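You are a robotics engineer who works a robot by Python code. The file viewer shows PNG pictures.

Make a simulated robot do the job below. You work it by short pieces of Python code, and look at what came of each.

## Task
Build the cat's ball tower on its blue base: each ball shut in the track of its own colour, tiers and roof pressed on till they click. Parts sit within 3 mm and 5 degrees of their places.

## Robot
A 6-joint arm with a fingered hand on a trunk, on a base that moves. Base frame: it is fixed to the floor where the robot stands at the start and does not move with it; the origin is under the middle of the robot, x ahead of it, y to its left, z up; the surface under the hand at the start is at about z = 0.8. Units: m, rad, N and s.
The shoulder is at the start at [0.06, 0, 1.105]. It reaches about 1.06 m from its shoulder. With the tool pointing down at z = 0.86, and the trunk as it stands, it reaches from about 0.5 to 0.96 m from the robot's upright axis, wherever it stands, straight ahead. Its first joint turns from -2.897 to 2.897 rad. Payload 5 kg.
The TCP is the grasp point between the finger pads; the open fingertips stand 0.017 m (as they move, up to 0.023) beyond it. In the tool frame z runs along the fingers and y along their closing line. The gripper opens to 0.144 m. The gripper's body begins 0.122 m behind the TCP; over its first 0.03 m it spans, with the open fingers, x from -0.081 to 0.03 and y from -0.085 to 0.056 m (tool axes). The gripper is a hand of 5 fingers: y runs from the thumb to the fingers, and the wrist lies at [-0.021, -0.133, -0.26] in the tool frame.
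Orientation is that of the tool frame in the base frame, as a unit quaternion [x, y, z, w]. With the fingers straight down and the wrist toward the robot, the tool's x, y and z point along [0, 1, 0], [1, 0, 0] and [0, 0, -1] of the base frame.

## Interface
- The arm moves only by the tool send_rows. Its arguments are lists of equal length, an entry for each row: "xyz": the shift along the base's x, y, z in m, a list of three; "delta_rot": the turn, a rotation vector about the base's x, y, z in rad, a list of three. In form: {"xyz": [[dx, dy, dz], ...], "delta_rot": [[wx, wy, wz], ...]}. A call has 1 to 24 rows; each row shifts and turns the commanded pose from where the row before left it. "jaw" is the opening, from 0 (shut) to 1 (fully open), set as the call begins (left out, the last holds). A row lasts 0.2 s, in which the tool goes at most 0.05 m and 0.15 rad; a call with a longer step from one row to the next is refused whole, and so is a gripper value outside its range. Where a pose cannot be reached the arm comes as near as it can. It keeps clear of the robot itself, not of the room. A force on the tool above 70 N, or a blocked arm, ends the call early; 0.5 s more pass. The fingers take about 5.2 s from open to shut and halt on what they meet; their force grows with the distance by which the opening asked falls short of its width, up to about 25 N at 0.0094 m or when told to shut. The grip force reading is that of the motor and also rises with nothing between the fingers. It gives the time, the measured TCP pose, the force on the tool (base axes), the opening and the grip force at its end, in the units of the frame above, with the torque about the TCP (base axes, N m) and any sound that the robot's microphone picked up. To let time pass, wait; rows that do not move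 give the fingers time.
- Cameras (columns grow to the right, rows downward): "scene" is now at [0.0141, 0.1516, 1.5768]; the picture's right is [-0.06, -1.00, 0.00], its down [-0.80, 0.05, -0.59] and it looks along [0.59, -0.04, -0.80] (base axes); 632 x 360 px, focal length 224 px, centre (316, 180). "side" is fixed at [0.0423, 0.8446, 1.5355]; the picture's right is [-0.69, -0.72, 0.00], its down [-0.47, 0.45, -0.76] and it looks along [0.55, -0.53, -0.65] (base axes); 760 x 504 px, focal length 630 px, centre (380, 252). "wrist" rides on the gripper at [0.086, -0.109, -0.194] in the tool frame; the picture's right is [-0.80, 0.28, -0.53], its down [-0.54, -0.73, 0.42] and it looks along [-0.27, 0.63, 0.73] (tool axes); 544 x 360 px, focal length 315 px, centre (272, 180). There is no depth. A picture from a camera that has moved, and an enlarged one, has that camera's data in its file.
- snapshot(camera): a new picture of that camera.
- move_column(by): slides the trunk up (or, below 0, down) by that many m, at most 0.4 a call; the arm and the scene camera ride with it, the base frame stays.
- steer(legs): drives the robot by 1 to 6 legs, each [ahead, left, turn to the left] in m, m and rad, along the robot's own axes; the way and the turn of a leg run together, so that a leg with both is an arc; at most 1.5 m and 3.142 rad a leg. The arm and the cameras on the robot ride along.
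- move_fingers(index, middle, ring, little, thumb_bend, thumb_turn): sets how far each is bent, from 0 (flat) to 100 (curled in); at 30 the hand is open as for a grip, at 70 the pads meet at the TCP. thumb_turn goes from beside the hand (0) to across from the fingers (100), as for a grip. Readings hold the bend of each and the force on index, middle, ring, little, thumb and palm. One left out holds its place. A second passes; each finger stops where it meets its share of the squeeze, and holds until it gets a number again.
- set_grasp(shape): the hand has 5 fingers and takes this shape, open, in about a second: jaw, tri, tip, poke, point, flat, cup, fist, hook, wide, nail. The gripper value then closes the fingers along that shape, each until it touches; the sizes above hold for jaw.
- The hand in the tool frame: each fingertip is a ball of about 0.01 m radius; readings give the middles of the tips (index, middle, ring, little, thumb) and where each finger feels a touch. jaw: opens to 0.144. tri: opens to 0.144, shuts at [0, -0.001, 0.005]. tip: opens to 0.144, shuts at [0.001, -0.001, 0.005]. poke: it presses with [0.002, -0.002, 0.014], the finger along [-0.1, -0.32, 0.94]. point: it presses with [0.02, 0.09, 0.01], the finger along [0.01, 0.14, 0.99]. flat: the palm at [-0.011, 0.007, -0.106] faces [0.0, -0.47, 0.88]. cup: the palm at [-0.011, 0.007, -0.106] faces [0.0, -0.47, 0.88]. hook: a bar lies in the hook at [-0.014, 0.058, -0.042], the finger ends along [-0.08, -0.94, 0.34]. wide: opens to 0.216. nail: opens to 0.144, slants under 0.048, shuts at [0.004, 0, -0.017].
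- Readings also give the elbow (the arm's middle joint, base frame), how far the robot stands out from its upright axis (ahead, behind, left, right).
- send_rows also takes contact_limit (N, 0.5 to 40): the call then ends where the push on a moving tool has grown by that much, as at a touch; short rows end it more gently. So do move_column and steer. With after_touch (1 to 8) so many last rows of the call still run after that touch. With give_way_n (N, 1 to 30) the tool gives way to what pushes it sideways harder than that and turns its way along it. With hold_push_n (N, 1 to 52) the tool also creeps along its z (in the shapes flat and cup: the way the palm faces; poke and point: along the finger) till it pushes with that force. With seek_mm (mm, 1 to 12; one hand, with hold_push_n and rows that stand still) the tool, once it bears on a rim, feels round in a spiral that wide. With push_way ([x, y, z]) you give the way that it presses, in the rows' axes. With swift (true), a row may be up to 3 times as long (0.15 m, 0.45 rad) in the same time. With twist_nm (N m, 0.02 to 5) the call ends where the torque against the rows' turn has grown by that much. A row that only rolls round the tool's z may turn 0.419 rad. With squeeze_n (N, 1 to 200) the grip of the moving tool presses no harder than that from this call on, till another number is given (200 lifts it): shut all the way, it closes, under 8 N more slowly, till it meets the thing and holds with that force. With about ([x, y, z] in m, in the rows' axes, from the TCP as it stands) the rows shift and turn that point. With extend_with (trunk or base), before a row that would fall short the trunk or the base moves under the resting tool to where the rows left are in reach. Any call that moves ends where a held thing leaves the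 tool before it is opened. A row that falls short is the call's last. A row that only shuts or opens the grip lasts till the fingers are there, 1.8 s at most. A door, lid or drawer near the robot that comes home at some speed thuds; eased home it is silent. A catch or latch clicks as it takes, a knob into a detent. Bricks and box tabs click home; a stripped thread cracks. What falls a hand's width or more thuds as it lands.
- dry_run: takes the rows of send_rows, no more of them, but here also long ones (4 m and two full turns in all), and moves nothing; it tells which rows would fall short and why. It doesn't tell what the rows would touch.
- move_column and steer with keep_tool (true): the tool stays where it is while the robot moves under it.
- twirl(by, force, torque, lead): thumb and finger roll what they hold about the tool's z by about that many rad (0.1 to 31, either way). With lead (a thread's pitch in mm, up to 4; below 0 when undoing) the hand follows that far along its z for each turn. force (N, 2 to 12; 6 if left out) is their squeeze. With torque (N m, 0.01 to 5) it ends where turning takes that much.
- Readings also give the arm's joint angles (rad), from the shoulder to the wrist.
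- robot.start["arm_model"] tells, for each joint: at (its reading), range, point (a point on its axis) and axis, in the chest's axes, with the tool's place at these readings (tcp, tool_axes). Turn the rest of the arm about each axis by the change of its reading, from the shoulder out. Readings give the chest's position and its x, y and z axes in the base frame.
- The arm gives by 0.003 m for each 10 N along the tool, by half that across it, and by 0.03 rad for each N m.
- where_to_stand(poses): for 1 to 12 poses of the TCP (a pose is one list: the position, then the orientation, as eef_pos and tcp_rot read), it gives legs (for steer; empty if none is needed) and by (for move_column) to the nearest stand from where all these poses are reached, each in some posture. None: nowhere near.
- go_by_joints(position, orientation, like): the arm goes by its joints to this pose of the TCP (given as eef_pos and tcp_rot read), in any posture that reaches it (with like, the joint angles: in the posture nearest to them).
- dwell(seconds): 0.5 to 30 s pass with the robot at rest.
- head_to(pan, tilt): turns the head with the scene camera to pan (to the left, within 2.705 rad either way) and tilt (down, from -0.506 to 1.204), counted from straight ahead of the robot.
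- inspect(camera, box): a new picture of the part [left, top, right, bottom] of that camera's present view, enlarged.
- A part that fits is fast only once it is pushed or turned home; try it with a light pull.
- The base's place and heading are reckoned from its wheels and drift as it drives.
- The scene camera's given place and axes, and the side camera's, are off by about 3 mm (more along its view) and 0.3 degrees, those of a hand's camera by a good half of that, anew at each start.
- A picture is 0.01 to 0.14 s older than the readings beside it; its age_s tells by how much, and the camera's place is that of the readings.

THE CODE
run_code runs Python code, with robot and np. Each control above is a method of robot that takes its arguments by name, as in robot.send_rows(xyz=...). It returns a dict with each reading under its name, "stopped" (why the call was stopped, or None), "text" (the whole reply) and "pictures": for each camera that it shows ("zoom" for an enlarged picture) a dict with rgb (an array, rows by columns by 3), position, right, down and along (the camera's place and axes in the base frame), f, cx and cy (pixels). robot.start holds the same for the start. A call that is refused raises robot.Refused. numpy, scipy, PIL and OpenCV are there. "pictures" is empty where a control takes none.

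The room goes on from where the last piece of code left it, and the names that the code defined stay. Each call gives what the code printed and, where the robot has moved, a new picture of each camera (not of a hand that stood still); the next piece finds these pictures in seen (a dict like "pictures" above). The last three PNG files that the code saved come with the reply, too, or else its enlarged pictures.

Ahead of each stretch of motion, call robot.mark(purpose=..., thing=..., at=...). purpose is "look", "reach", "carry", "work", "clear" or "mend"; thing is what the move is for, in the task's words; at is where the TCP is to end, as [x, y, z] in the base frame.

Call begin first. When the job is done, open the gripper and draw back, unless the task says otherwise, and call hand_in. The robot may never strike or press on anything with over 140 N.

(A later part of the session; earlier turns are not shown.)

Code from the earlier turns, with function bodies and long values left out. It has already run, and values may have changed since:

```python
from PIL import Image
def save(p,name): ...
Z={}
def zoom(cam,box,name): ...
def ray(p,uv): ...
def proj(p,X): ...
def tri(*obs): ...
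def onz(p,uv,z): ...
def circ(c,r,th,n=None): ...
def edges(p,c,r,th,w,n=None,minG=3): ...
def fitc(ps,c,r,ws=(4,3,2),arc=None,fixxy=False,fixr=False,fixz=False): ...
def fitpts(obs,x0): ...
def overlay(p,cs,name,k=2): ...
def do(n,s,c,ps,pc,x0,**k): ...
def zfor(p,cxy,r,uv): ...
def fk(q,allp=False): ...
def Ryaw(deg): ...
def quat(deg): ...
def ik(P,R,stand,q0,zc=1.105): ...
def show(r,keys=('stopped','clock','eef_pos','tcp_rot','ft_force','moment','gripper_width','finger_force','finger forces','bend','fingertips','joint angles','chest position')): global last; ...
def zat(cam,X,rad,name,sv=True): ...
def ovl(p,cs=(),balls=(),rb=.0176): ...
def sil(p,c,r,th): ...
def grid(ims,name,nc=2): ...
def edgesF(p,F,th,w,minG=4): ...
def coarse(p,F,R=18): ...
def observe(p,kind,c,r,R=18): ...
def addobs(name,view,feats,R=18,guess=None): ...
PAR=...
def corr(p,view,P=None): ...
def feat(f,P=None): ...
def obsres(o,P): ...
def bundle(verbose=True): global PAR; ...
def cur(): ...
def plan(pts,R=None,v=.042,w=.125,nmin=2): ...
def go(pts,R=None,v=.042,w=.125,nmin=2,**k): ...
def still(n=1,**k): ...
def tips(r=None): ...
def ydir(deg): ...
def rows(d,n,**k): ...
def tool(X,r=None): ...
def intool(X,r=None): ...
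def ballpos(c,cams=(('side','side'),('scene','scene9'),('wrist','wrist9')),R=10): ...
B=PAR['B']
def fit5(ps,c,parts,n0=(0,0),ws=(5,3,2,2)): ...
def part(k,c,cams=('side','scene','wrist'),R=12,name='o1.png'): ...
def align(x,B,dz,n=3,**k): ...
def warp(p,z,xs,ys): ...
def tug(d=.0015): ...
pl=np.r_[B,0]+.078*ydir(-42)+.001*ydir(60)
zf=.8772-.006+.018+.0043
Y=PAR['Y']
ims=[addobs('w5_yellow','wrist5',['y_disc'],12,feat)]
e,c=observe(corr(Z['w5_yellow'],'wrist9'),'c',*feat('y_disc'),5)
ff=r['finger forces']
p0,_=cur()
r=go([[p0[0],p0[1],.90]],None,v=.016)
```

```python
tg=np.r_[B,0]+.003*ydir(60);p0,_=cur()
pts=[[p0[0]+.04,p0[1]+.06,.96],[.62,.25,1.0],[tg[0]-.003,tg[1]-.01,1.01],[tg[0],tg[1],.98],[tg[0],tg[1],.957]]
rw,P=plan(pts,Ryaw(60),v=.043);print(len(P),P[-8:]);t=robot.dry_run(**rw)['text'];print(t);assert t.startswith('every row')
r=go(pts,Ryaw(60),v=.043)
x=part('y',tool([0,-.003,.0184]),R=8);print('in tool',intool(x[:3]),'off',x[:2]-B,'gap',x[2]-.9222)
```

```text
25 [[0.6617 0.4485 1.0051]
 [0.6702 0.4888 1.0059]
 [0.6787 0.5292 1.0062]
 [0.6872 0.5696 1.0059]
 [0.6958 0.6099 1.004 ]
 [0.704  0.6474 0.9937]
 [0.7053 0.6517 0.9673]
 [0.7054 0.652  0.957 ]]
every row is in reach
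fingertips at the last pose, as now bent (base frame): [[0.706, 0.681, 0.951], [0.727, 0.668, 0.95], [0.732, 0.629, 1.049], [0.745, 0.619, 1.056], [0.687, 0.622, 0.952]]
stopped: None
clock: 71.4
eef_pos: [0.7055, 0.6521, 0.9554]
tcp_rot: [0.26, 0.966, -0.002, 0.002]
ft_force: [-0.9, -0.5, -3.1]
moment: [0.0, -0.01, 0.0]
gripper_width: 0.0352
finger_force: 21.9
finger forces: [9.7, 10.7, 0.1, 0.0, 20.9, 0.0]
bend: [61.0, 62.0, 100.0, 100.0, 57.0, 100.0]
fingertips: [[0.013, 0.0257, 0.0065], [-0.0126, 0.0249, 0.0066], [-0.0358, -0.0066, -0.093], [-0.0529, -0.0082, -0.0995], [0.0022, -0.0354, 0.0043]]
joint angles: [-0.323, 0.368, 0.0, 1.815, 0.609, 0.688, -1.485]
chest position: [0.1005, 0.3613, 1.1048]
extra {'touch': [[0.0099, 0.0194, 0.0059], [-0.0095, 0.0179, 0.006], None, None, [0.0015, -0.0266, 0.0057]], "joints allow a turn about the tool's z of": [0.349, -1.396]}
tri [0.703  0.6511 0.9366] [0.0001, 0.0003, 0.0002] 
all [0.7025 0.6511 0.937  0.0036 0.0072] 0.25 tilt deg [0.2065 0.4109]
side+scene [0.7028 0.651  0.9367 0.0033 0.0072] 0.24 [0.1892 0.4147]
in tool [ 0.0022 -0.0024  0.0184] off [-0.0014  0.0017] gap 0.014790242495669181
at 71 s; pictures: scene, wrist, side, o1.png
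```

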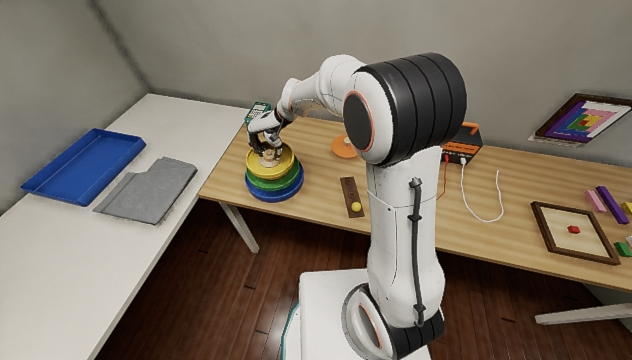

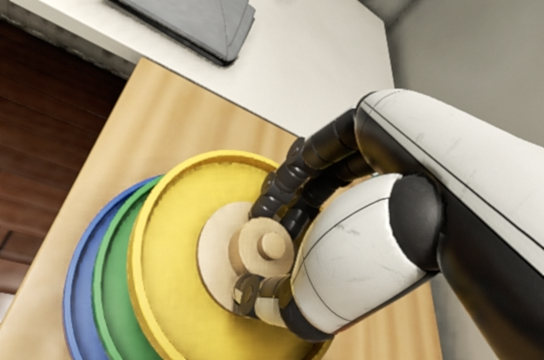

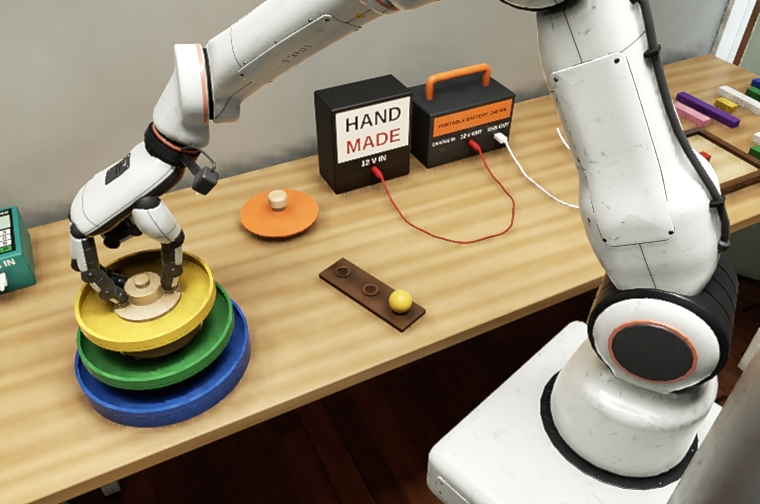

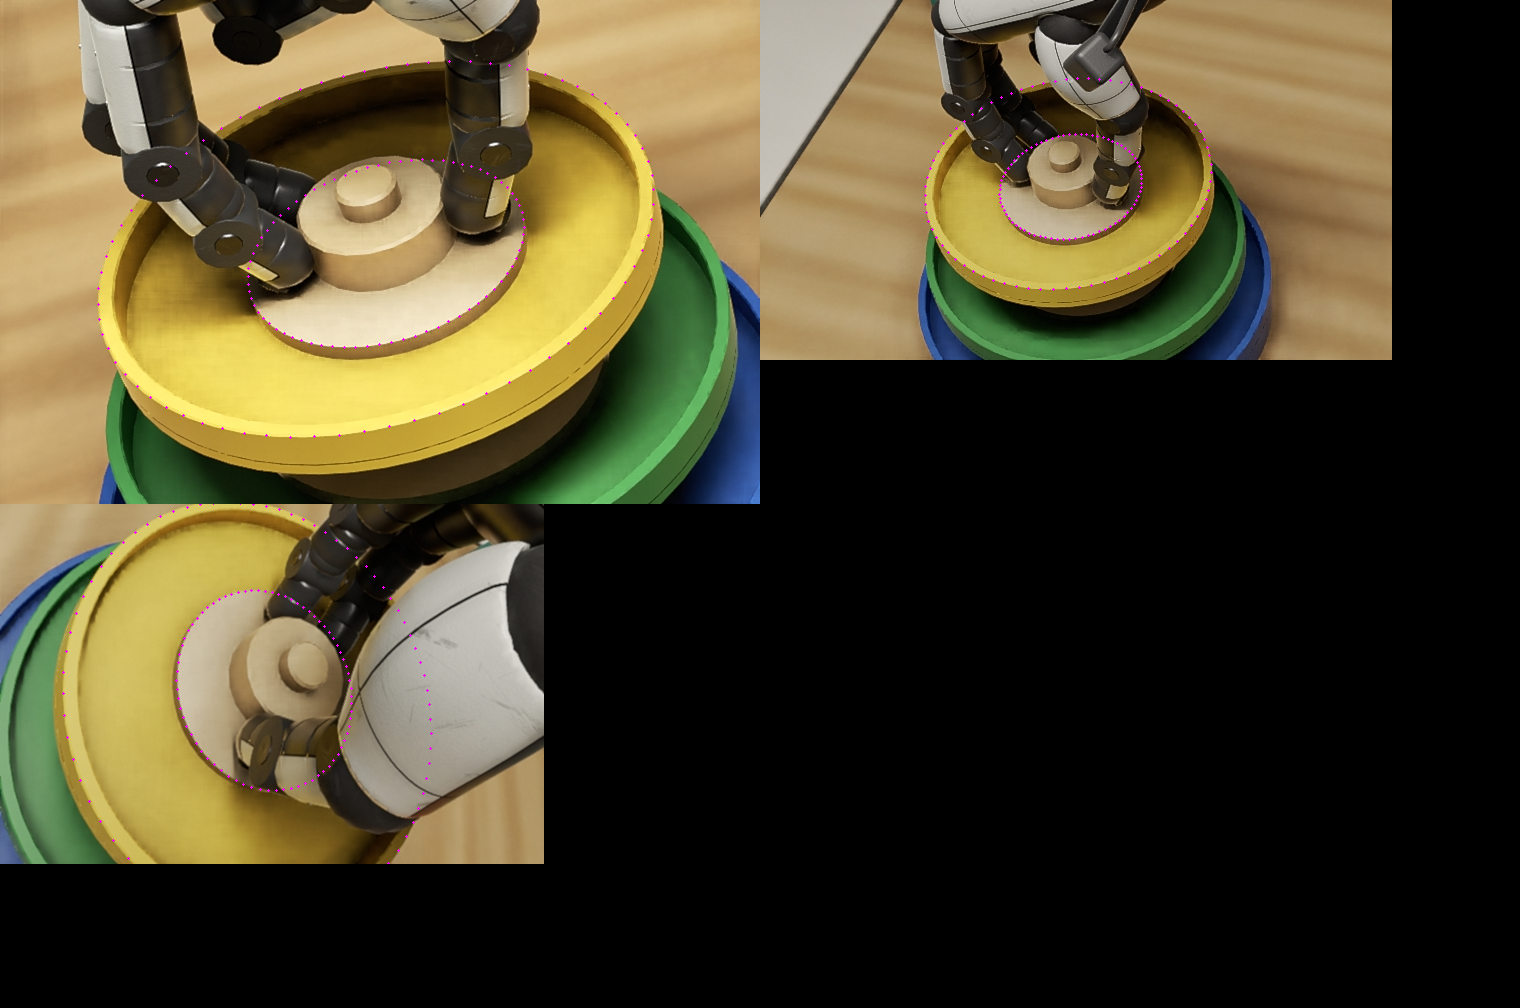

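```python
r=align(x,B-[.0008,.0002],-.004)
x=part('y',tool([.002,-.0024,.0184]),cams=('side','scene'),R=5);print('off',x[:2]-B,'gap',x[2]-.9222)
def press(x,zs,thing):
    d=B-x[:2];gap=x[2]-zs;p0,_=cur()
    robot.mark(purpose='work',thing=thing,at=[float(p0[0]+d[0]),float(p0[1]+d[1]),float(p0[2]-gap)])
    xyz=[[d[0],d[1],-.0012]]+[[0,0,-(gap-.0022)/5]]*5+[[0,0,-.0013]]*8
    r=robot.send_rows(xyz=xyz,delta_rot=[[0,0,0]]*len(xyz),contact_limit=12);show(r);return r
if np.linalg.norm(x[:2]-B)<.0013:
    r=press(x,.9222,'yellow tier')
    x=part('y',tool([.002,-.0024,.0184]),cams=('side','scene'),R=5);print('off',x[:2]-B,'gap',x[2]-.9222)
```

```text
shift [ 0.0006 -0.002  -0.004 ] turn [ 0.0072 -0.0036  0.    ]
stopped: None
clock: 72.3
eef_pos: [0.7056, 0.6506, 0.9521]
tcp_rot: [0.259, 0.966, 0.003, 0.0]
ft_force: [-0.5, 0.3, -1.4]
moment: [-0.02, -0.03, -0.06]
gripper_width: 0.0345
finger_force: 21.8
finger forces: [9.4, 11.2, 0.0, 0.0, 21.3, 0.0]
bend: [61.0, 62.0, 100.0, 100.0, 57.0, 100.0]
fingertips: [[0.013, 0.0257, 0.0065], [-0.0126, 0.0249, 0.0066], [-0.0358, -0.0066, -0.093], [-0.0529, -0.0082, -0.0995], [0.0011, -0.0354, 0.0048]]
joint angles: [-0.314, 0.374, 0.0, 1.822, 0.639, 0.684, -1.518]
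chest position: [0.1006, 0.3614, 1.1048]
extra {'touch': [[0.01, 0.0191, 0.0064], [-0.0094, 0.0183, 0.0062], None, None, [0.0002, -0.0271, 0.0053]], "joints allow a turn about the tool's z of": [0.349, -1.396]}
tri [0.7035 0.6482 0.9326] [0.0005, 0.0005] 
all [ 0.7033  0.6482  0.9326  0.0114 -0.0012] 0.5 tilt deg [ 0.6538 -0.0673]
off [-0.0005 -0.0012] gap 0.010360082883090538
stopped: stopped in row 14: the force on the tool changed by as much as was asked; the commanded pose now lies on the row's line, as far along as the tool got
clock: 75.7
eef_pos: [0.7069, 0.6521, 0.9408]
tcp_rot: [0.26, 0.966, 0.001, -0.001]
ft_force: [-0.5, -0.2, 0.9]
moment: [-0.04, 0.01, 0.04]
gripper_width: 0.0367
finger_force: 21.8
finger forces: [11.0, 13.6, 0.1, 0.0, 22.3, 0.0]
bend: [61.0, 62.0, 100.0, 100.0, 57.0, 100.0]
fingertips: [[0.0115, 0.0253, 0.0064], [-0.0129, 0.0251, 0.0045], [-0.0358, -0.0066, -0.093], [-0.0529, -0.0082, -0.0995], [-0.0011, -0.0351, 0.0041]]
joint angles: [-0.318, 0.393, 0.0, 1.824, 0.661, 0.667, -1.534]
chest position: [0.1005, 0.3614, 1.1047]
extra {'touch': [[0.0094, 0.0185, 0.0059], [-0.01, 0.0184, 0.0048], None, None, [-0.0009, -0.0274, 0.0037]], "joints allow a turn about the tool's z of": [0.349, -1.396], 'heard': 'snap', 'stopped in row 14': "the force on the tool changed by as much as was asked; the commanded pose now lies on the row's line, as far along as the tool got"}
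tri [0.7039 0.6493 0.9224] [0.0001, 0.0001] 
all [ 0.7039  0.6493  0.9225  0.0006 -0.0007] 0.25 tilt deg [ 0.0319 -0.039 ]
off [-0.     -0.0001] gap 0.00026827557635689114
at 76 s; pictures: scene, wrist, side, o1.png
```

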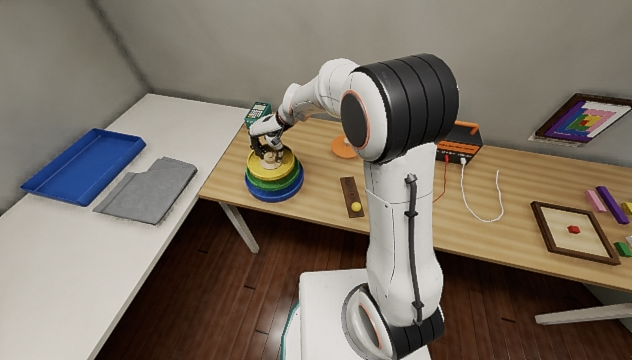

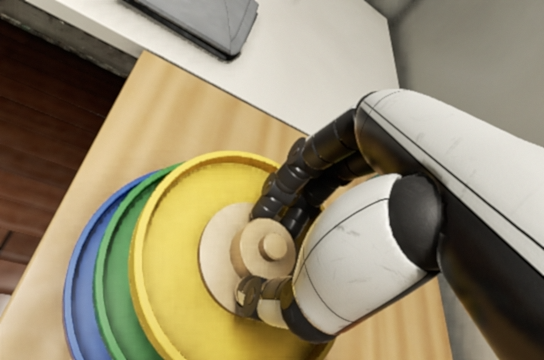

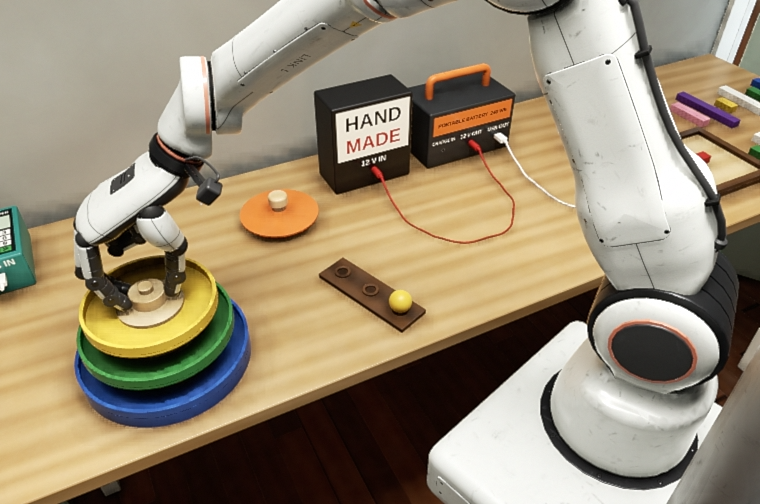

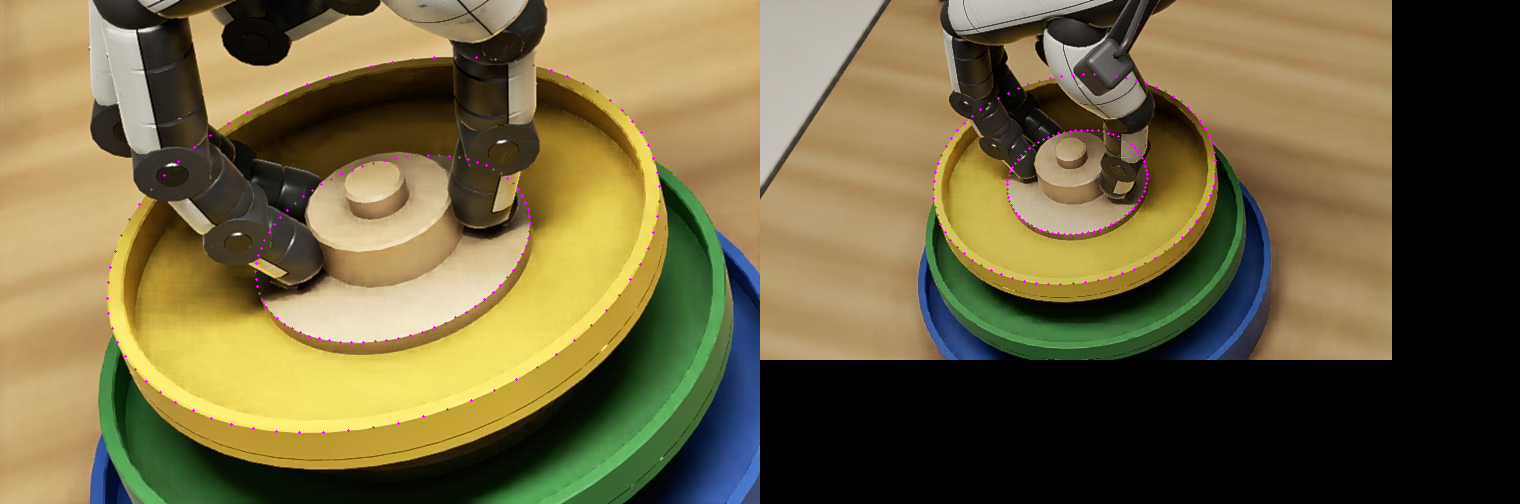

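```python
r=tug(.0014)
x=part('y',[*B,.9224],cams=('side','scene'),R=5);print('off',x[:2]-B,'gap',x[2]-.9222)
assert 'heard' not in r and x[2]<.9229
robot.mark(purpose='clear',thing='yellow tier',at=[0.706,0.652,1.0])
r=still(1,jaw=0.42)
assert 'heard' not in r and r['gripper_width']>.055
yb=feat('yball')[0];tg=yb+[0,0,.0045]
robot.mark(purpose='reach',thing='yellow ball',at=tg.tolist())
p0,_=cur()
pts=[[p0[0],p0[1],.975],[p0[0],p0[1],1.02],[tg[0]+.01,tg[1]+.02,.985],[tg[0],tg[1],.90],[tg[0],tg[1],.865]]
rw,P=plan(pts,Ryaw(62),v=.04);t=robot.dry_run(**rw)['text'];print(t);assert t.startswith('every row')
r=go(pts,Ryaw(62),v=.04)
a=ballpos(yb,R=5);print(a,yb,intool(a[1][0]))
```

```text
stopped: None
clock: 76.9
eef_pos: [0.707, 0.6521, 0.9409]
tcp_rot: [0.26, 0.966, 0.001, -0.001]
ft_force: [0.5, -0.9, -1.9]
moment: [-0.03, 0.04, 0.06]
gripper_width: 0.0367
finger_force: 21.5
finger forces: [10.9, 13.2, 0.1, 0.1, 22.3, 0.1]
bend: [61.0, 62.0, 100.0, 100.0, 57.0, 100.0]
fingertips: [[0.0115, 0.0253, 0.0064], [-0.0129, 0.0251, 0.0045], [-0.0358, -0.0066, -0.093], [-0.0529, -0.0082, -0.0995], [-0.0011, -0.0351, 0.0041]]
joint angles: [-0.318, 0.393, 0.0, 1.824, 0.661, 0.667, -1.534]
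chest position: [0.1006, 0.3614, 1.1048]
extra {'mean force': [0.5, -0.22, -1.71], 'touch': [[0.0094, 0.0177, 0.0061], [-0.0087, 0.0185, 0.0051], None, None, [-0.0006, -0.0272, 0.0045]], "joints allow a turn about the tool's z of": [0.349, -1.396]}
tri [0.7036 0.6493 0.9225] [0.0002, 0.0002] 
all [ 0.7037  0.6493  0.9226  0.0009 -0.001 ] 0.25 tilt deg [ 0.0523 -0.0549]
off [-0.0002 -0.0001] gap 0.00036585954223888884
stopped: None
clock: 78.6
eef_pos: [0.7054, 0.6511, 0.9416]
tcp_rot: [0.259, 0.966, 0.001, 0.0]
ft_force: [-0.4, -0.1, 0.7]
moment: [-0.01, -0.01, 0.02]
gripper_width: 0.0604
finger_force: 0.0
finger forces: [0.1, 0.0, 0.0, 0.0, 0.1, 0.0]
bend: [53.0, 53.0, 96.0, 97.0, 53.0, 100.0]
fingertips: [[0.0124, 0.0402, 0.0066], [-0.0122, 0.0405, 0.0055], [-0.0356, -0.0093, -0.0811], [-0.0521, -0.0108, -0.0898], [-0.0004, -0.0426, 0.0044]]
joint angles: [-0.318, 0.391, 0.0, 1.826, 0.665, 0.667, -1.536]
chest position: [0.1004, 0.3614, 1.1048]
extra {'mean force': [0.22, -0.16, -0.79], "joints allow a turn about the tool's z of": [0.349, -1.396]}
every row is in reach
fingertips at the last pose, as now bent (base frame): [[0.537, 0.376, 0.859], [0.559, 0.365, 0.859], [0.555, 0.309, 0.946], [0.57, 0.3, 0.955], [0.51, 0.297, 0.861]]
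stopped: None
clock: 82.9
eef_pos: [0.5301, 0.3346, 0.864]
tcp_rot: [0.242, 0.97, 0.001, 0.0]
ft_force: [0.6, -0.3, 0.1]
moment: [0.0, -0.01, -0.03]
gripper_width: 0.0604
finger_force: 0.1
finger forces: [0.0, 0.0, 0.0, 0.0, 0.0, 0.1]
bend: [53.0, 53.0, 95.0, 96.0, 53.0, 100.0]
fingertips: [[0.0124, 0.0402, 0.0066], [-0.0122, 0.0405, 0.0055], [-0.0346, -0.0099, -0.0782], [-0.0517, -0.0123, -0.0878], [-0.0004, -0.0426, 0.0044]]
joint angles: [0.443, 0.182, 0.0, 2.379, 0.716, 0.958, -2.552]
chest position: [0.1003, 0.3604, 1.1053]
extra {"joints allow a turn about the tool's z of": [0.349, -0.873]}
((array([0.53  , 0.3337, 0.8317]), [0.0003, 0.0003, 0.0006]), (array([0.5298, 0.3336, 0.8315]), [0.0, 0.0])) [0.5301 0.334  0.8314] [-0.0002 -0.0011  0.0325]
at 83 s; pictures: scene, wrist, side
```

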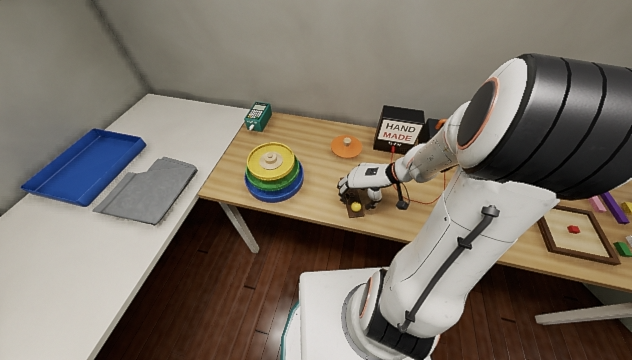

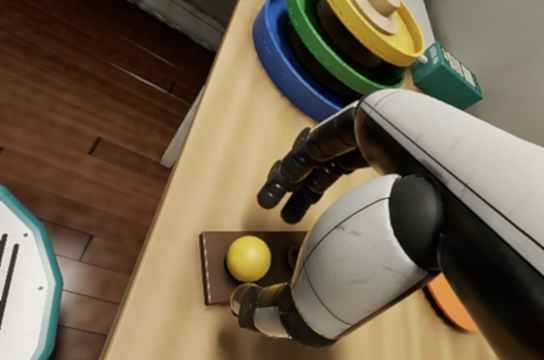

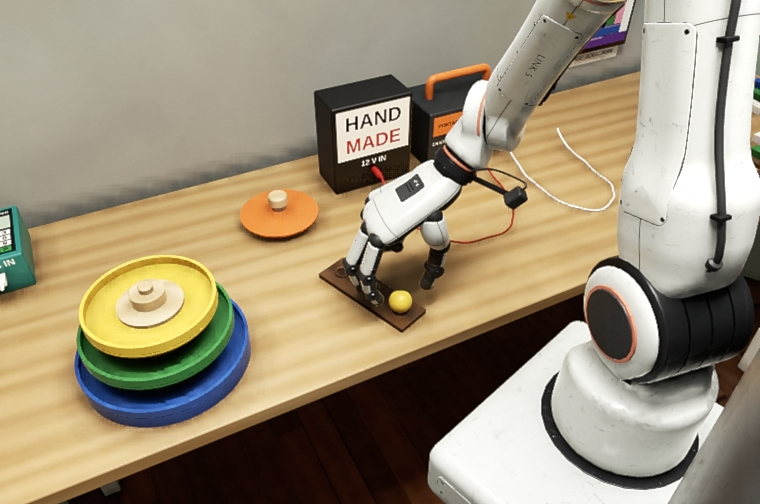

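```python
r=go([yb+[0,0,.0043]],None,v=.014,jaw=.33)
r=still(1,jaw=0,squeeze_n=8)
ff=r['finger forces'];assert min(ff[0],ff[1],ff[4])>2 and .022<r['gripper_width']<.032
pl=np.r_[B,0]+.062*ydir(-42)+.001*ydir(62);zf=.9223-.006+.018+.0036
robot.mark(purpose='carry',thing='yellow ball',at=[float(pl[0]),float(pl[1]),float(zf)])
p0,_=cur()
r=go([[p0[0],p0[1],.88],[p0[0]+.02,p0[1]+.02,.99],[pl[0],pl[1],1.015],[pl[0],pl[1],.975],[pl[0],pl[1],zf+.009]],Ryaw(62),v=.04)
a=ballpos(tool([0,-.001,.0036]),R=5);print(a,intool(a[1][0]),'radial',np.linalg.norm(a[1][0][:2]-B),'gap',a[1][0][2]-.018-.9163)
Image.open('o1.png').save('o2.png')
```

```text
stopped: None
clock: 84.1
eef_pos: [0.5302, 0.3339, 0.8358]
tcp_rot: [0.242, 0.97, 0.001, -0.001]
ft_force: [0.1, 0.8, -1.0]
moment: [0.04, -0.02, -0.02]
gripper_width: 0.0476
finger_force: 0.1
finger forces: [0.0, 0.0, 0.0, 0.0, 0.0, 0.0]
bend: [57.0, 57.0, 95.0, 96.0, 57.0, 100.0]
fingertips: [[0.0119, 0.0343, 0.0045], [-0.0115, 0.0342, 0.0057], [-0.0349, -0.0096, -0.0793], [-0.0517, -0.0123, -0.0878], [0.0001, -0.0336, 0.0034]]
joint angles: [0.447, 0.262, 0.0, 2.379, 0.792, 0.911, -2.628]
chest position: [0.1004, 0.3603, 1.1053]
extra {"joints allow a turn about the tool's z of": [0.349, -0.873]}
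stopped: None
clock: 85.8
eef_pos: [0.5301, 0.3339, 0.8359]
tcp_rot: [0.242, 0.97, 0.001, 0.0]
ft_force: [0.5, -0.3, -1.0]
moment: [0.02, 0.01, 0.03]
gripper_width: 0.0292
finger_force: 5.7
finger forces: [2.0, 2.8, 0.0, 0.1, 5.1, 0.0]
bend: [63.0, 63.0, 98.0, 99.0, 61.0, 100.0]
fingertips: [[0.0123, 0.0218, 0.0046], [-0.012, 0.0231, 0.0048], [-0.0354, -0.0104, -0.0844], [-0.05, -0.0097, -0.0941], [-0.0004, -0.0273, 0.0036]]
joint angles: [0.447, 0.26, 0.0, 2.379, 0.792, 0.909, -2.628]
chest position: [0.1004, 0.3603, 1.1053]
extra {'mean force': [-0.18, 0.05, -0.03], 'touch': [[0.0079, 0.0142, 0.0051], [-0.0094, 0.0153, 0.0055], None, None, [0.0003, -0.018, 0.0051]], "joints allow a turn about the tool's z of": [0.349, -0.873]}
Traceback (most recent call last):
  File "code40", line 4, in <module>
    ff=r['finger forces'];assert min(ff[0],ff[1],ff[4])>2 and .022<r['gripper_width']<.032
                                 ^^^^^^^^^^^^^^^^^^^^^^^^^^^^^^^^^^^^^^^^^^^^^^^^^^^^^^^^^
AssertionError
at 86 s; pictures: scene, wrist, side
```

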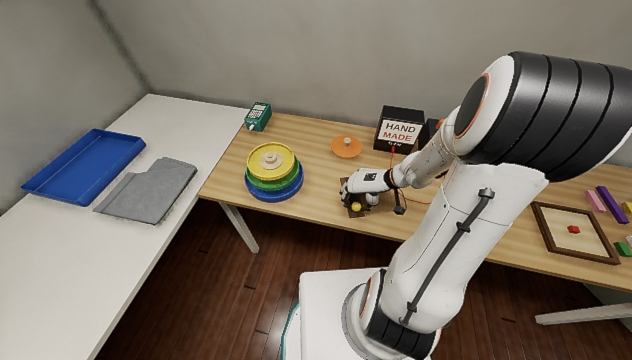

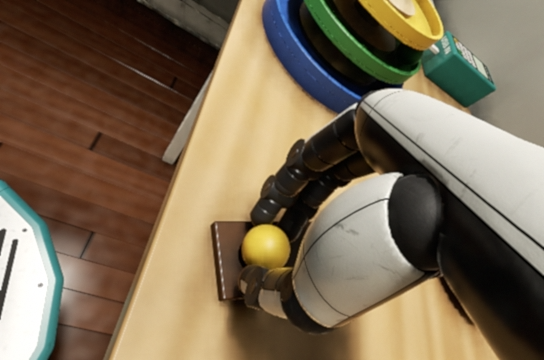

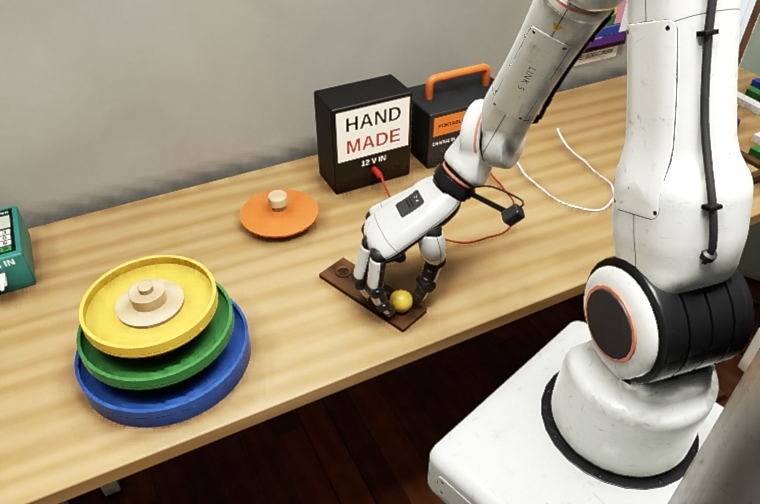

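```python
pl=np.r_[B,0]+.062*ydir(-42)+.001*ydir(62);zf=.9223-.006+.018+.0036
robot.mark(purpose='carry',thing='yellow ball',at=[float(pl[0]),float(pl[1]),float(zf)])
p0,_=cur()
r=go([[p0[0],p0[1],.88],[p0[0]+.02,p0[1]+.02,.99],[pl[0],pl[1],1.015],[pl[0],pl[1],.975],[pl[0],pl[1],zf+.009]],Ryaw(62),v=.04)
a=ballpos(tool([0,-.001,.0036]),R=5);print(a,intool(a[1][0]),'radial',np.linalg.norm(a[1][0][:2]-B),'gap',a[1][0][2]-.018-.9163)
grid([zat('side',cur()[0],.07,'t',0)['rgb']],'o2.png',1)
```

```text
stopped: None
clock: 89.5
eef_pos: [0.7495, 0.6088, 0.9467]
tcp_rot: [0.242, 0.97, 0.0, 0.0]
ft_force: [-0.3, -0.3, -0.4]
moment: [0.0, -0.02, 0.0]
gripper_width: 0.0293
finger_force: 8.0
finger forces: [3.0, 4.4, 0.0, 0.1, 6.9, 0.1]
bend: [63.0, 63.0, 100.0, 100.0, 61.0, 100.0]
fingertips: [[0.0123, 0.0218, 0.0046], [-0.012, 0.0231, 0.0048], [-0.0357, -0.0064, -0.0934], [-0.0528, -0.0081, -0.0992], [-0.0001, -0.0279, 0.0037]]
joint angles: [-0.215, 0.469, 0.0, 1.689, 0.59, 0.81, -1.635]
chest position: [0.1011, 0.3609, 1.1042]
extra {'touch': [[0.0074, 0.0141, 0.0061], [-0.0092, 0.0155, 0.0058], None, None, [0.0009, -0.018, 0.0051]], "joints allow a turn about the tool's z of": [0.349, -1.396]}
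((array([0.7514, 0.6088, 0.9415]), [0.0002, 0.0006, 0.0004]), (array([0.7497, 0.6091, 0.9428]), [0.0001, 0.0001])) [-0.0001  0.0003  0.0039] radial 0.06103900974339185 gap 0.008538655504361947
at 89 s; pictures: scene, wrist, side, o2.png
```

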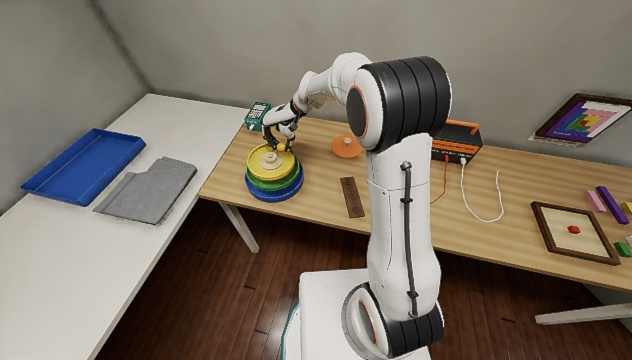

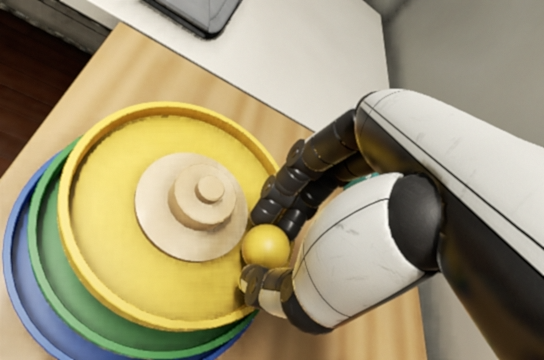

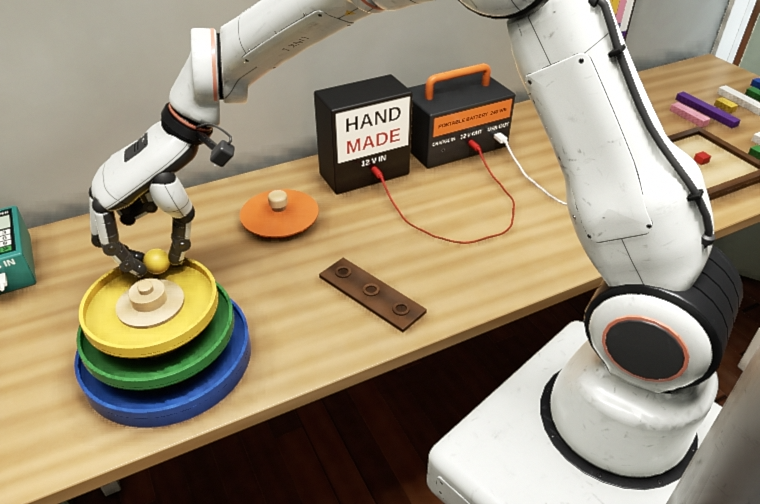

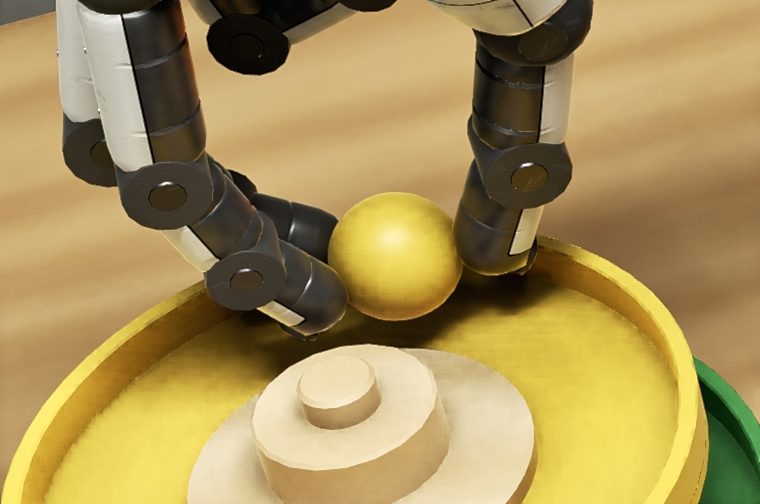

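```python
r=rows(np.array([0,0,-.008])/5,5,contact_limit=2)
assert 'heard' not in r and r['eef_pos'][2]<.942
p0,_=cur()
robot.mark(purpose='clear',thing='yellow ball',at=[float(p0[0]),float(p0[1]),1.0])
r=still(1,jaw=0.255)
assert 'heard' not in r and max(r['finger forces'])<1
Rf=PAR['R']
robot.mark(purpose='reach',thing='roof',at=[float(Rf[0]),float(Rf[1]),0.852])
p0,_=cur()
r=go([[p0[0],p0[1],.975],[p0[0]+.003,p0[1]-.005,1.02],[Rf[0]-.005,Rf[1]+.015,.99],[Rf[0],Rf[1],.92],[Rf[0],Rf[1],.888]],Ryaw(25),v=.038,jaw=.38)
zat('wrist',feat('r_rim')[0],.08,'w6_roof',0)
ims=[addobs('w6_roof','wrist6',['r_rim'],12,feat)]
e,c=observe(corr(Z['w6_roof'],'wrist9'),'c',*feat('r_rim'),5);print(c,intool(c),Rf,PAR['hr'])
ims.append(zat('side',[*B,.9],.13,'t',0)['rgb'])
p=corr(Z['s_roof'],'side');print('knob bottom',zfor(p,Rf,.018,(335,209)),'neck bottom',zfor(p,Rf,.014,(338,235)),'top far',zfor(p,Rf,.0165,(335,96)))
ims.append(ovl(p,[[*Rf,.847,.018]]));ims.append(ovl(corr(Z['w6_roof'],'wrist9'),[[*Rf,.847,.018]]));grid(ims,'o1.png')
```

```text
stopped: None
clock: 91.4
eef_pos: [0.7506, 0.6089, 0.9393]
tcp_rot: [0.242, 0.97, 0.001, 0.0]
ft_force: [0.0, 0.2, -0.1]
moment: [0.02, 0.02, -0.03]
gripper_width: 0.0293
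finger_force: 8.5
finger forces: [3.1, 4.4, 0.0, 0.0, 6.9, 0.0]
bend: [63.0, 63.0, 100.0, 100.0, 61.0, 100.0]
fingertips: [[0.0123, 0.0218, 0.0046], [-0.012, 0.0231, 0.0048], [-0.0357, -0.0064, -0.0934], [-0.0528, -0.0081, -0.0992], [-0.0001, -0.0279, 0.0037]]
joint angles: [-0.215, 0.48, 0.0, 1.695, 0.609, 0.796, -1.651]
chest position: [0.1011, 0.3609, 1.1042]
extra {'touch': [[0.0077, 0.0148, 0.0064], [-0.0092, 0.0157, 0.005], None, None, [0.0003, -0.0181, 0.0046]], "joints allow a turn about the tool's z of": [0.349, -1.396]}
stopped: None
clock: 92.7
eef_pos: [0.7509, 0.6076, 0.9391]
tcp_rot: [0.242, 0.97, 0.001, 0.0]
ft_force: [0.0, 0.7, 0.2]
moment: [-0.02, 0.0, -0.03]
gripper_width: 0.0372
finger_force: 0.1
finger forces: [0.0, 0.0, 0.0, 0.0, 0.0, 0.0]
bend: [60.0, 60.0, 98.0, 99.0, 60.0, 100.0]
fingertips: [[0.0112, 0.0275, 0.0062], [-0.012, 0.0287, 0.0061], [-0.0347, -0.0088, -0.0863], [-0.0521, -0.0112, -0.0928], [-0.0004, -0.0303, 0.0037]]
joint angles: [-0.213, 0.48, 0.0, 1.695, 0.609, 0.798, -1.653]
chest position: [0.1011, 0.3609, 1.1042]
extra {'mean force': [-0.15, 0.01, -0.07], "joints allow a turn about the tool's z of": [0.349, -1.396]}
stopped: None
clock: 96.7
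eef_pos: [0.8651, 0.3227, 0.888]
tcp_rot: [0.536, 0.844, 0.002, 0.001]
ft_force: [0.6, 0.3, 1.0]
moment: [0.0, 0.01, 0.01]
gripper_width: 0.0537
finger_force: 0.1
finger forces: [0.1, 0.1, 0.0, 0.0, 0.0, 0.0]
bend: [55.0, 55.0, 95.0, 96.0, 55.0, 100.0]
fingertips: [[0.011, 0.0371, 0.0065], [-0.0119, 0.038, 0.0066], [-0.0349, -0.0094, -0.0791], [-0.0516, -0.0118, -0.0885], [0.0003, -0.0378, 0.0039]]
joint angles: [0.19, 0.661, 0.0, 1.541, 0.635, 0.607, -1.403]
chest position: [0.1013, 0.3605, 1.1048]
extra {"joints allow a turn about the tool's z of": [0.175, -1.222]}
w6_roof r_rim 89 [0.869  0.3221 0.8184]
[0.8665 0.3228 0.8187] [-0.0005  0.001   0.0693] [0.8666 0.3208] [0.8188]
knob bottom [0.8402, 0.8142] neck bottom [0.8277, 0.8073] top far [0.879, 0.8566]
at 97 s; pictures: scene, wrist, side, o1.png
```

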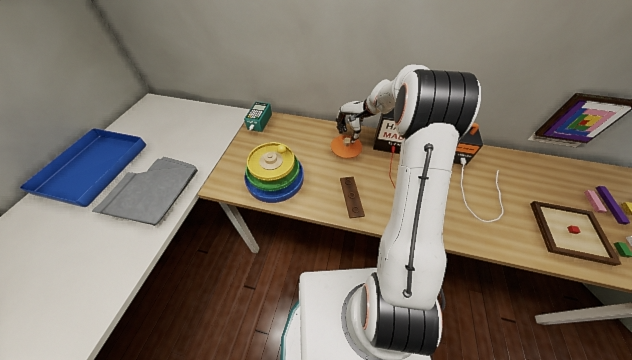

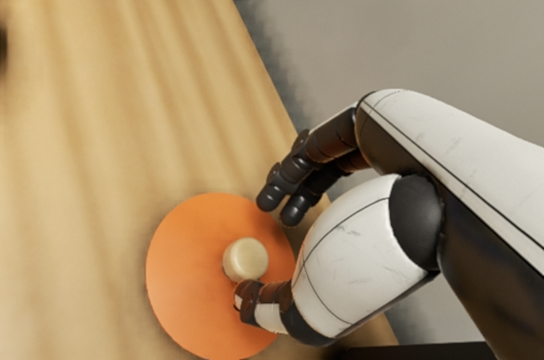

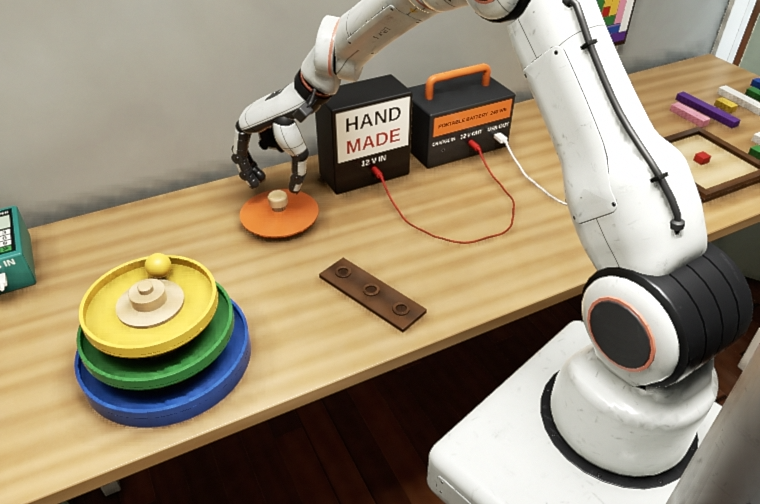

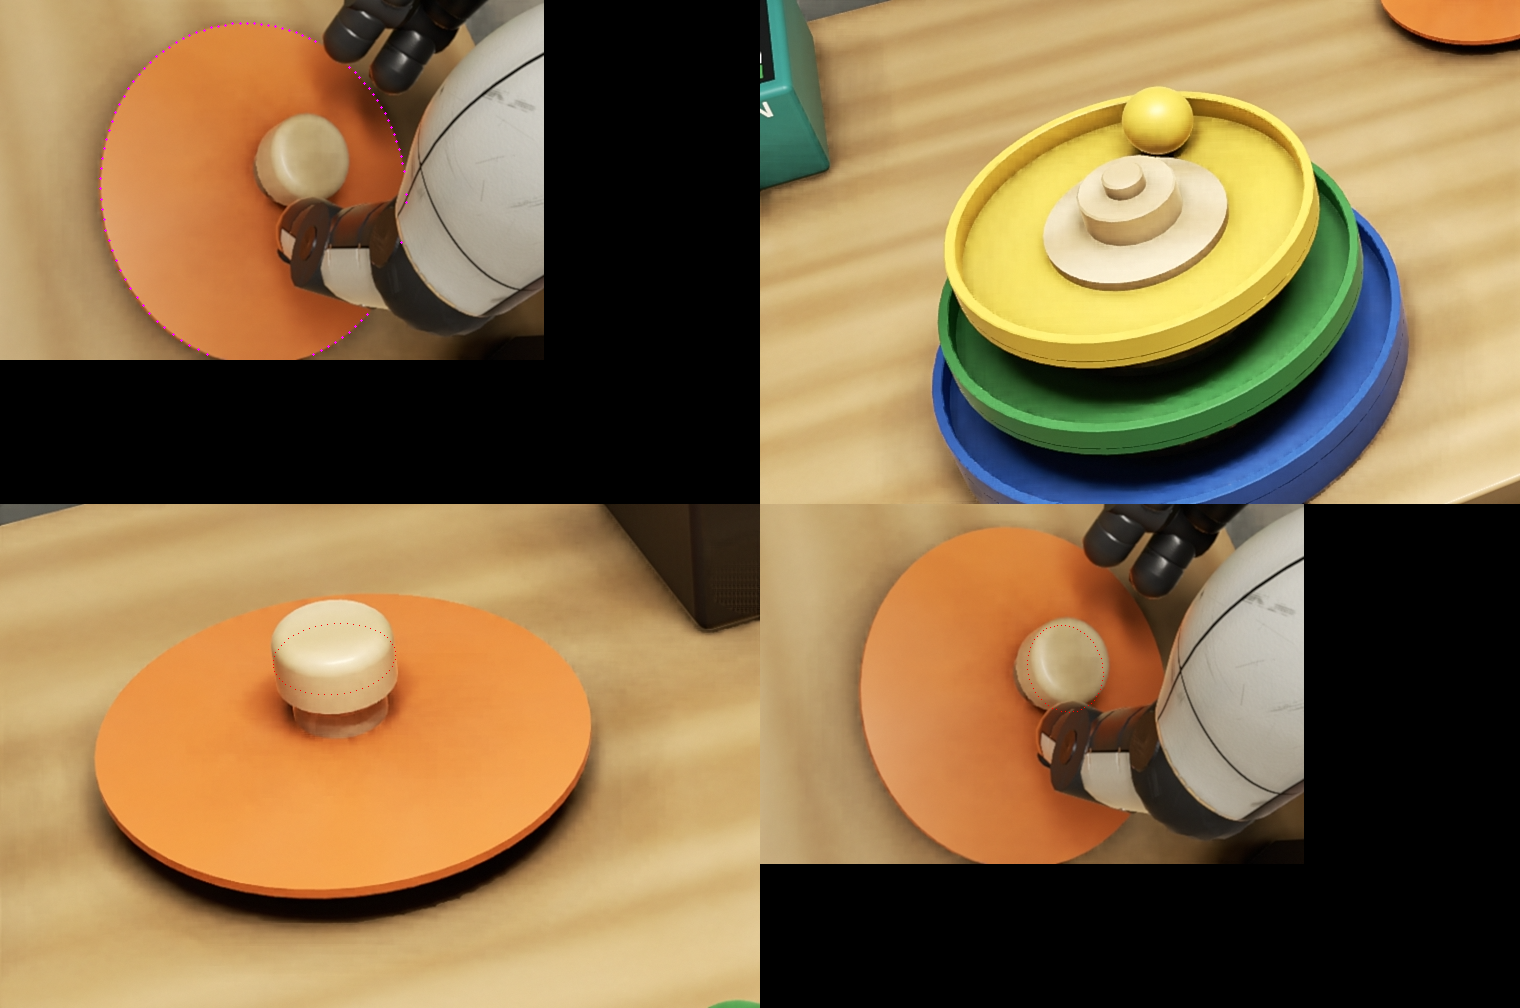

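```python
p0,_=cur();tg=np.array([p0[0]+.0007,p0[1]+.0005,.8525])
r=go([[tg[0],tg[1],.875],tg],None,v=.012,contact_limit=4)
assert not r['stopped']
r=still(1,jaw=0,squeeze_n=20)
grid([zat('side',cur()[0],.07,'t',0)['rgb'],zat('wrist',cur()[0],.07,'t',0)['rgb']],'o1.png')
```

```text
stopped: None
clock: 98.7
eef_pos: [0.8656, 0.3231, 0.853]
tcp_rot: [0.535, 0.845, 0.001, 0.001]
ft_force: [-0.6, 0.8, -0.6]
moment: [-0.05, -0.01, -0.02]
gripper_width: 0.0537
finger_force: 0.0
finger forces: [0.0, 0.1, 0.0, 0.1, 0.1, 0.1]
bend: [55.0, 55.0, 95.0, 96.0, 55.0, 100.0]
fingertips: [[0.011, 0.0371, 0.0065], [-0.0119, 0.038, 0.0066], [-0.0349, -0.0094, -0.0791], [-0.0516, -0.0118, -0.0885], [0.0003, -0.0378, 0.0039]]
joint angles: [0.19, 0.717, 0.0, 1.545, 0.726, 0.56, -1.48]
chest position: [0.1014, 0.3605, 1.1048]
extra {"joints allow a turn about the tool's z of": [0.175, -1.222]}
stopped: None
clock: 100.8
eef_pos: [0.8655, 0.3231, 0.8529]
tcp_rot: [0.536, 0.844, 0.001, 0.001]
ft_force: [-0.5, 0.0, 0.2]
moment: [-0.02, 0.01, -0.02]
gripper_width: 0.0248
finger_force: 14.3
finger forces: [5.6, 6.8, 0.0, 0.0, 11.8, 0.0]
bend: [66.0, 64.0, 98.0, 99.0, 62.0, 100.0]
fingertips: [[0.0123, 0.0174, 0.0044], [-0.0118, 0.0222, 0.0052], [-0.0354, -0.0096, -0.0855], [-0.0504, -0.0095, -0.0942], [-0.0011, -0.0256, 0.0042]]
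joint angles: [0.19, 0.717, 0.0, 1.546, 0.728, 0.56, -1.48]
chest position: [0.1014, 0.3605, 1.1048]
extra {'mean force': [0.09, 0.02, 0.09], 'touch': [[0.0085, 0.0119, 0.0062], [-0.0099, 0.0155, 0.0063], None, None, [-0.0005, -0.0163, 0.0052]], "joints allow a turn about the tool's z of": [0.175, -1.222]}
at 101 s; pictures: scene, wrist, side, o1.png
```

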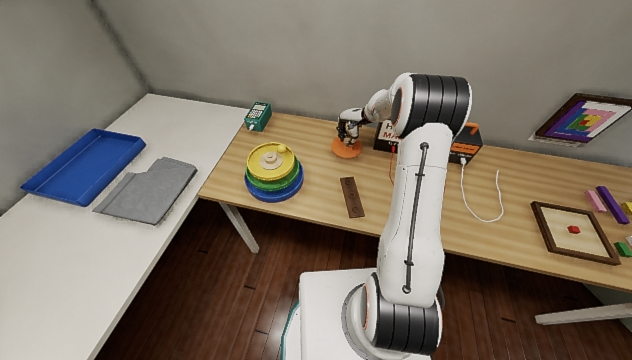

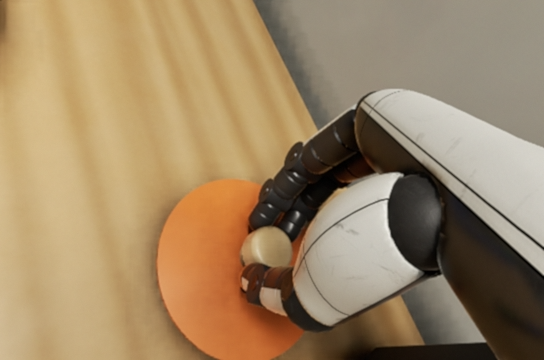

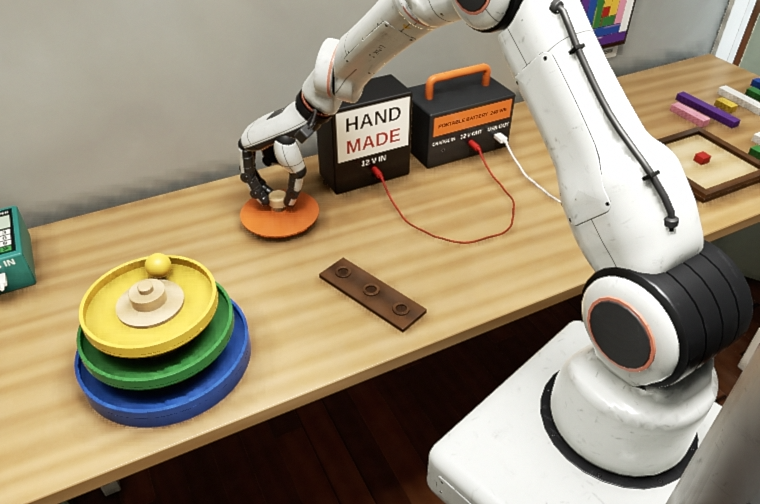

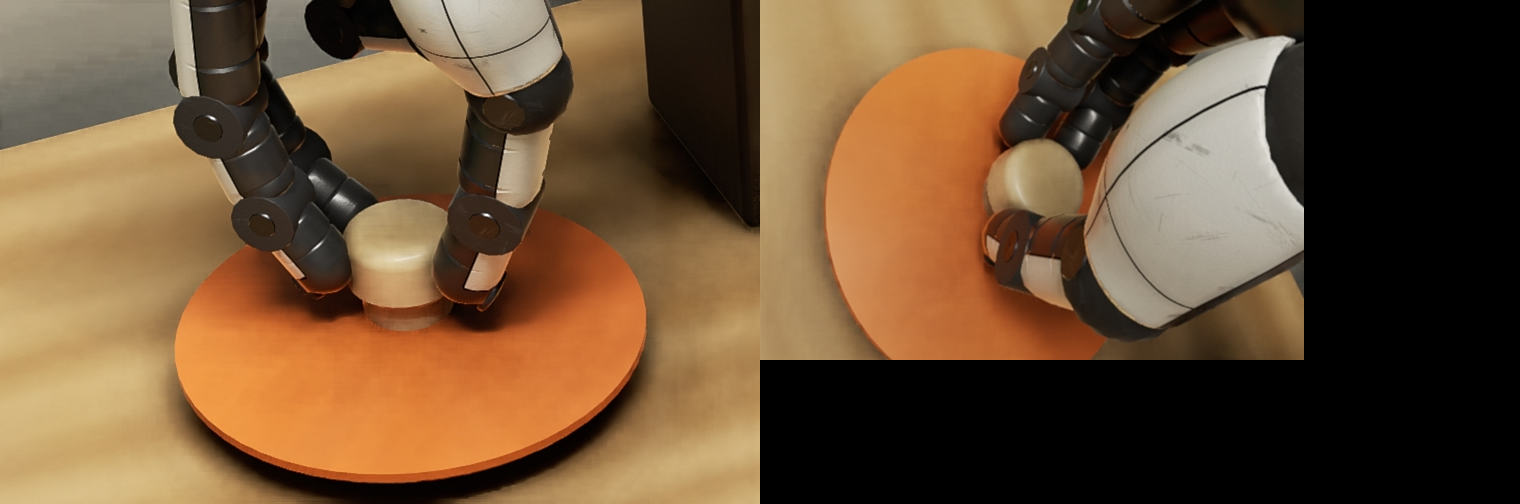

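```python
tg=np.r_[B,0]+np.array([0,-.001,0]);p0,_=cur();ZR=.9223+.022+PAR['hr'][0]-.8019
robot.mark(purpose='carry',thing='roof',at=[float(tg[0]),float(tg[1]),0.995])
pts=[[p0[0],p0[1],.90],[p0[0]-.02,p0[1]+.04,1.05],[tg[0]+.003,tg[1]-.006,1.07],[tg[0],tg[1],1.035],[tg[0],tg[1],1.013]]
rw,P=plan(pts,Ryaw(60),v=.033);print(P[-10:]);t=robot.dry_run(**rw)['text'];print(t);assert t.startswith('every row')
r=go(pts,Ryaw(60),v=.033)
x=part('r',tool([0,0,.034]),R=12);RT=intool(x[:3]);print('in tool',RT,'off',x[:2]-B,'gap',x[2]-ZR)
```

```text
[[0.7983 0.4581 1.0546]
 [0.7843 0.4865 1.0586]
 [0.7701 0.515  1.0608]
 [0.756  0.5435 1.0625]
 [0.7418 0.5721 1.0635]
 [0.7276 0.6007 1.0634]
 [0.7135 0.6291 1.0609]
 [0.7046 0.6469 1.0416]
 [0.7039 0.6483 1.021 ]
 [0.7039 0.6484 1.013 ]]
every row is in reach
fingertips at the last pose, as now bent (base frame): [[0.703, 0.67, 1.008], [0.726, 0.661, 1.008], [0.73, 0.622, 1.098], [0.744, 0.614, 1.107], [0.691, 0.625, 1.009]]
stopped: None
clock: 105.1
eef_pos: [0.7048, 0.6489, 1.0137]
tcp_rot: [0.262, 0.965, -0.002, -0.001]
ft_force: [0.4, 0.1, -1.5]
moment: [-0.02, 0.03, 0.0]
gripper_width: 0.0233
finger_force: 20.3
finger forces: [7.4, 10.1, 0.0, 0.0, 16.6, 0.1]
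bend: [66.0, 64.0, 100.0, 100.0, 62.0, 100.0]
fingertips: [[0.0132, 0.0172, 0.0053], [-0.0119, 0.0229, 0.0062], [-0.0352, -0.0056, -0.0929], [-0.0524, -0.0061, -0.1002], [0.0004, -0.0245, 0.0042]]
joint angles: [-0.316, 0.295, 0.0, 1.763, 0.464, 0.806, -1.381]
chest position: [0.1, 0.3616, 1.1054]
extra {'touch': [[0.0078, 0.0121, 0.0065], [-0.0104, 0.0147, 0.0065], None, None, [-0.0009, -0.0171, 0.0055]], "joints allow a turn about the tool's z of": [0.349, -1.396]}
tri [0.705  0.6465 0.981 ] [0.0007, 0.0005, 0.0007] 
all [0.7067 0.6466 0.9797 0.002  0.019 ] 0.22 tilt deg [0.1126 1.0874]
side+scene [0.7068 0.6466 0.9796 0.0017 0.0186] 0.24 [0.0953 1.0679]
in tool [-0.0028 -0.0009  0.034 ] off [ 0.0028 -0.0028] gap 0.018433917341976414
at 105 s; pictures: scene, wrist, side, o1.png
```

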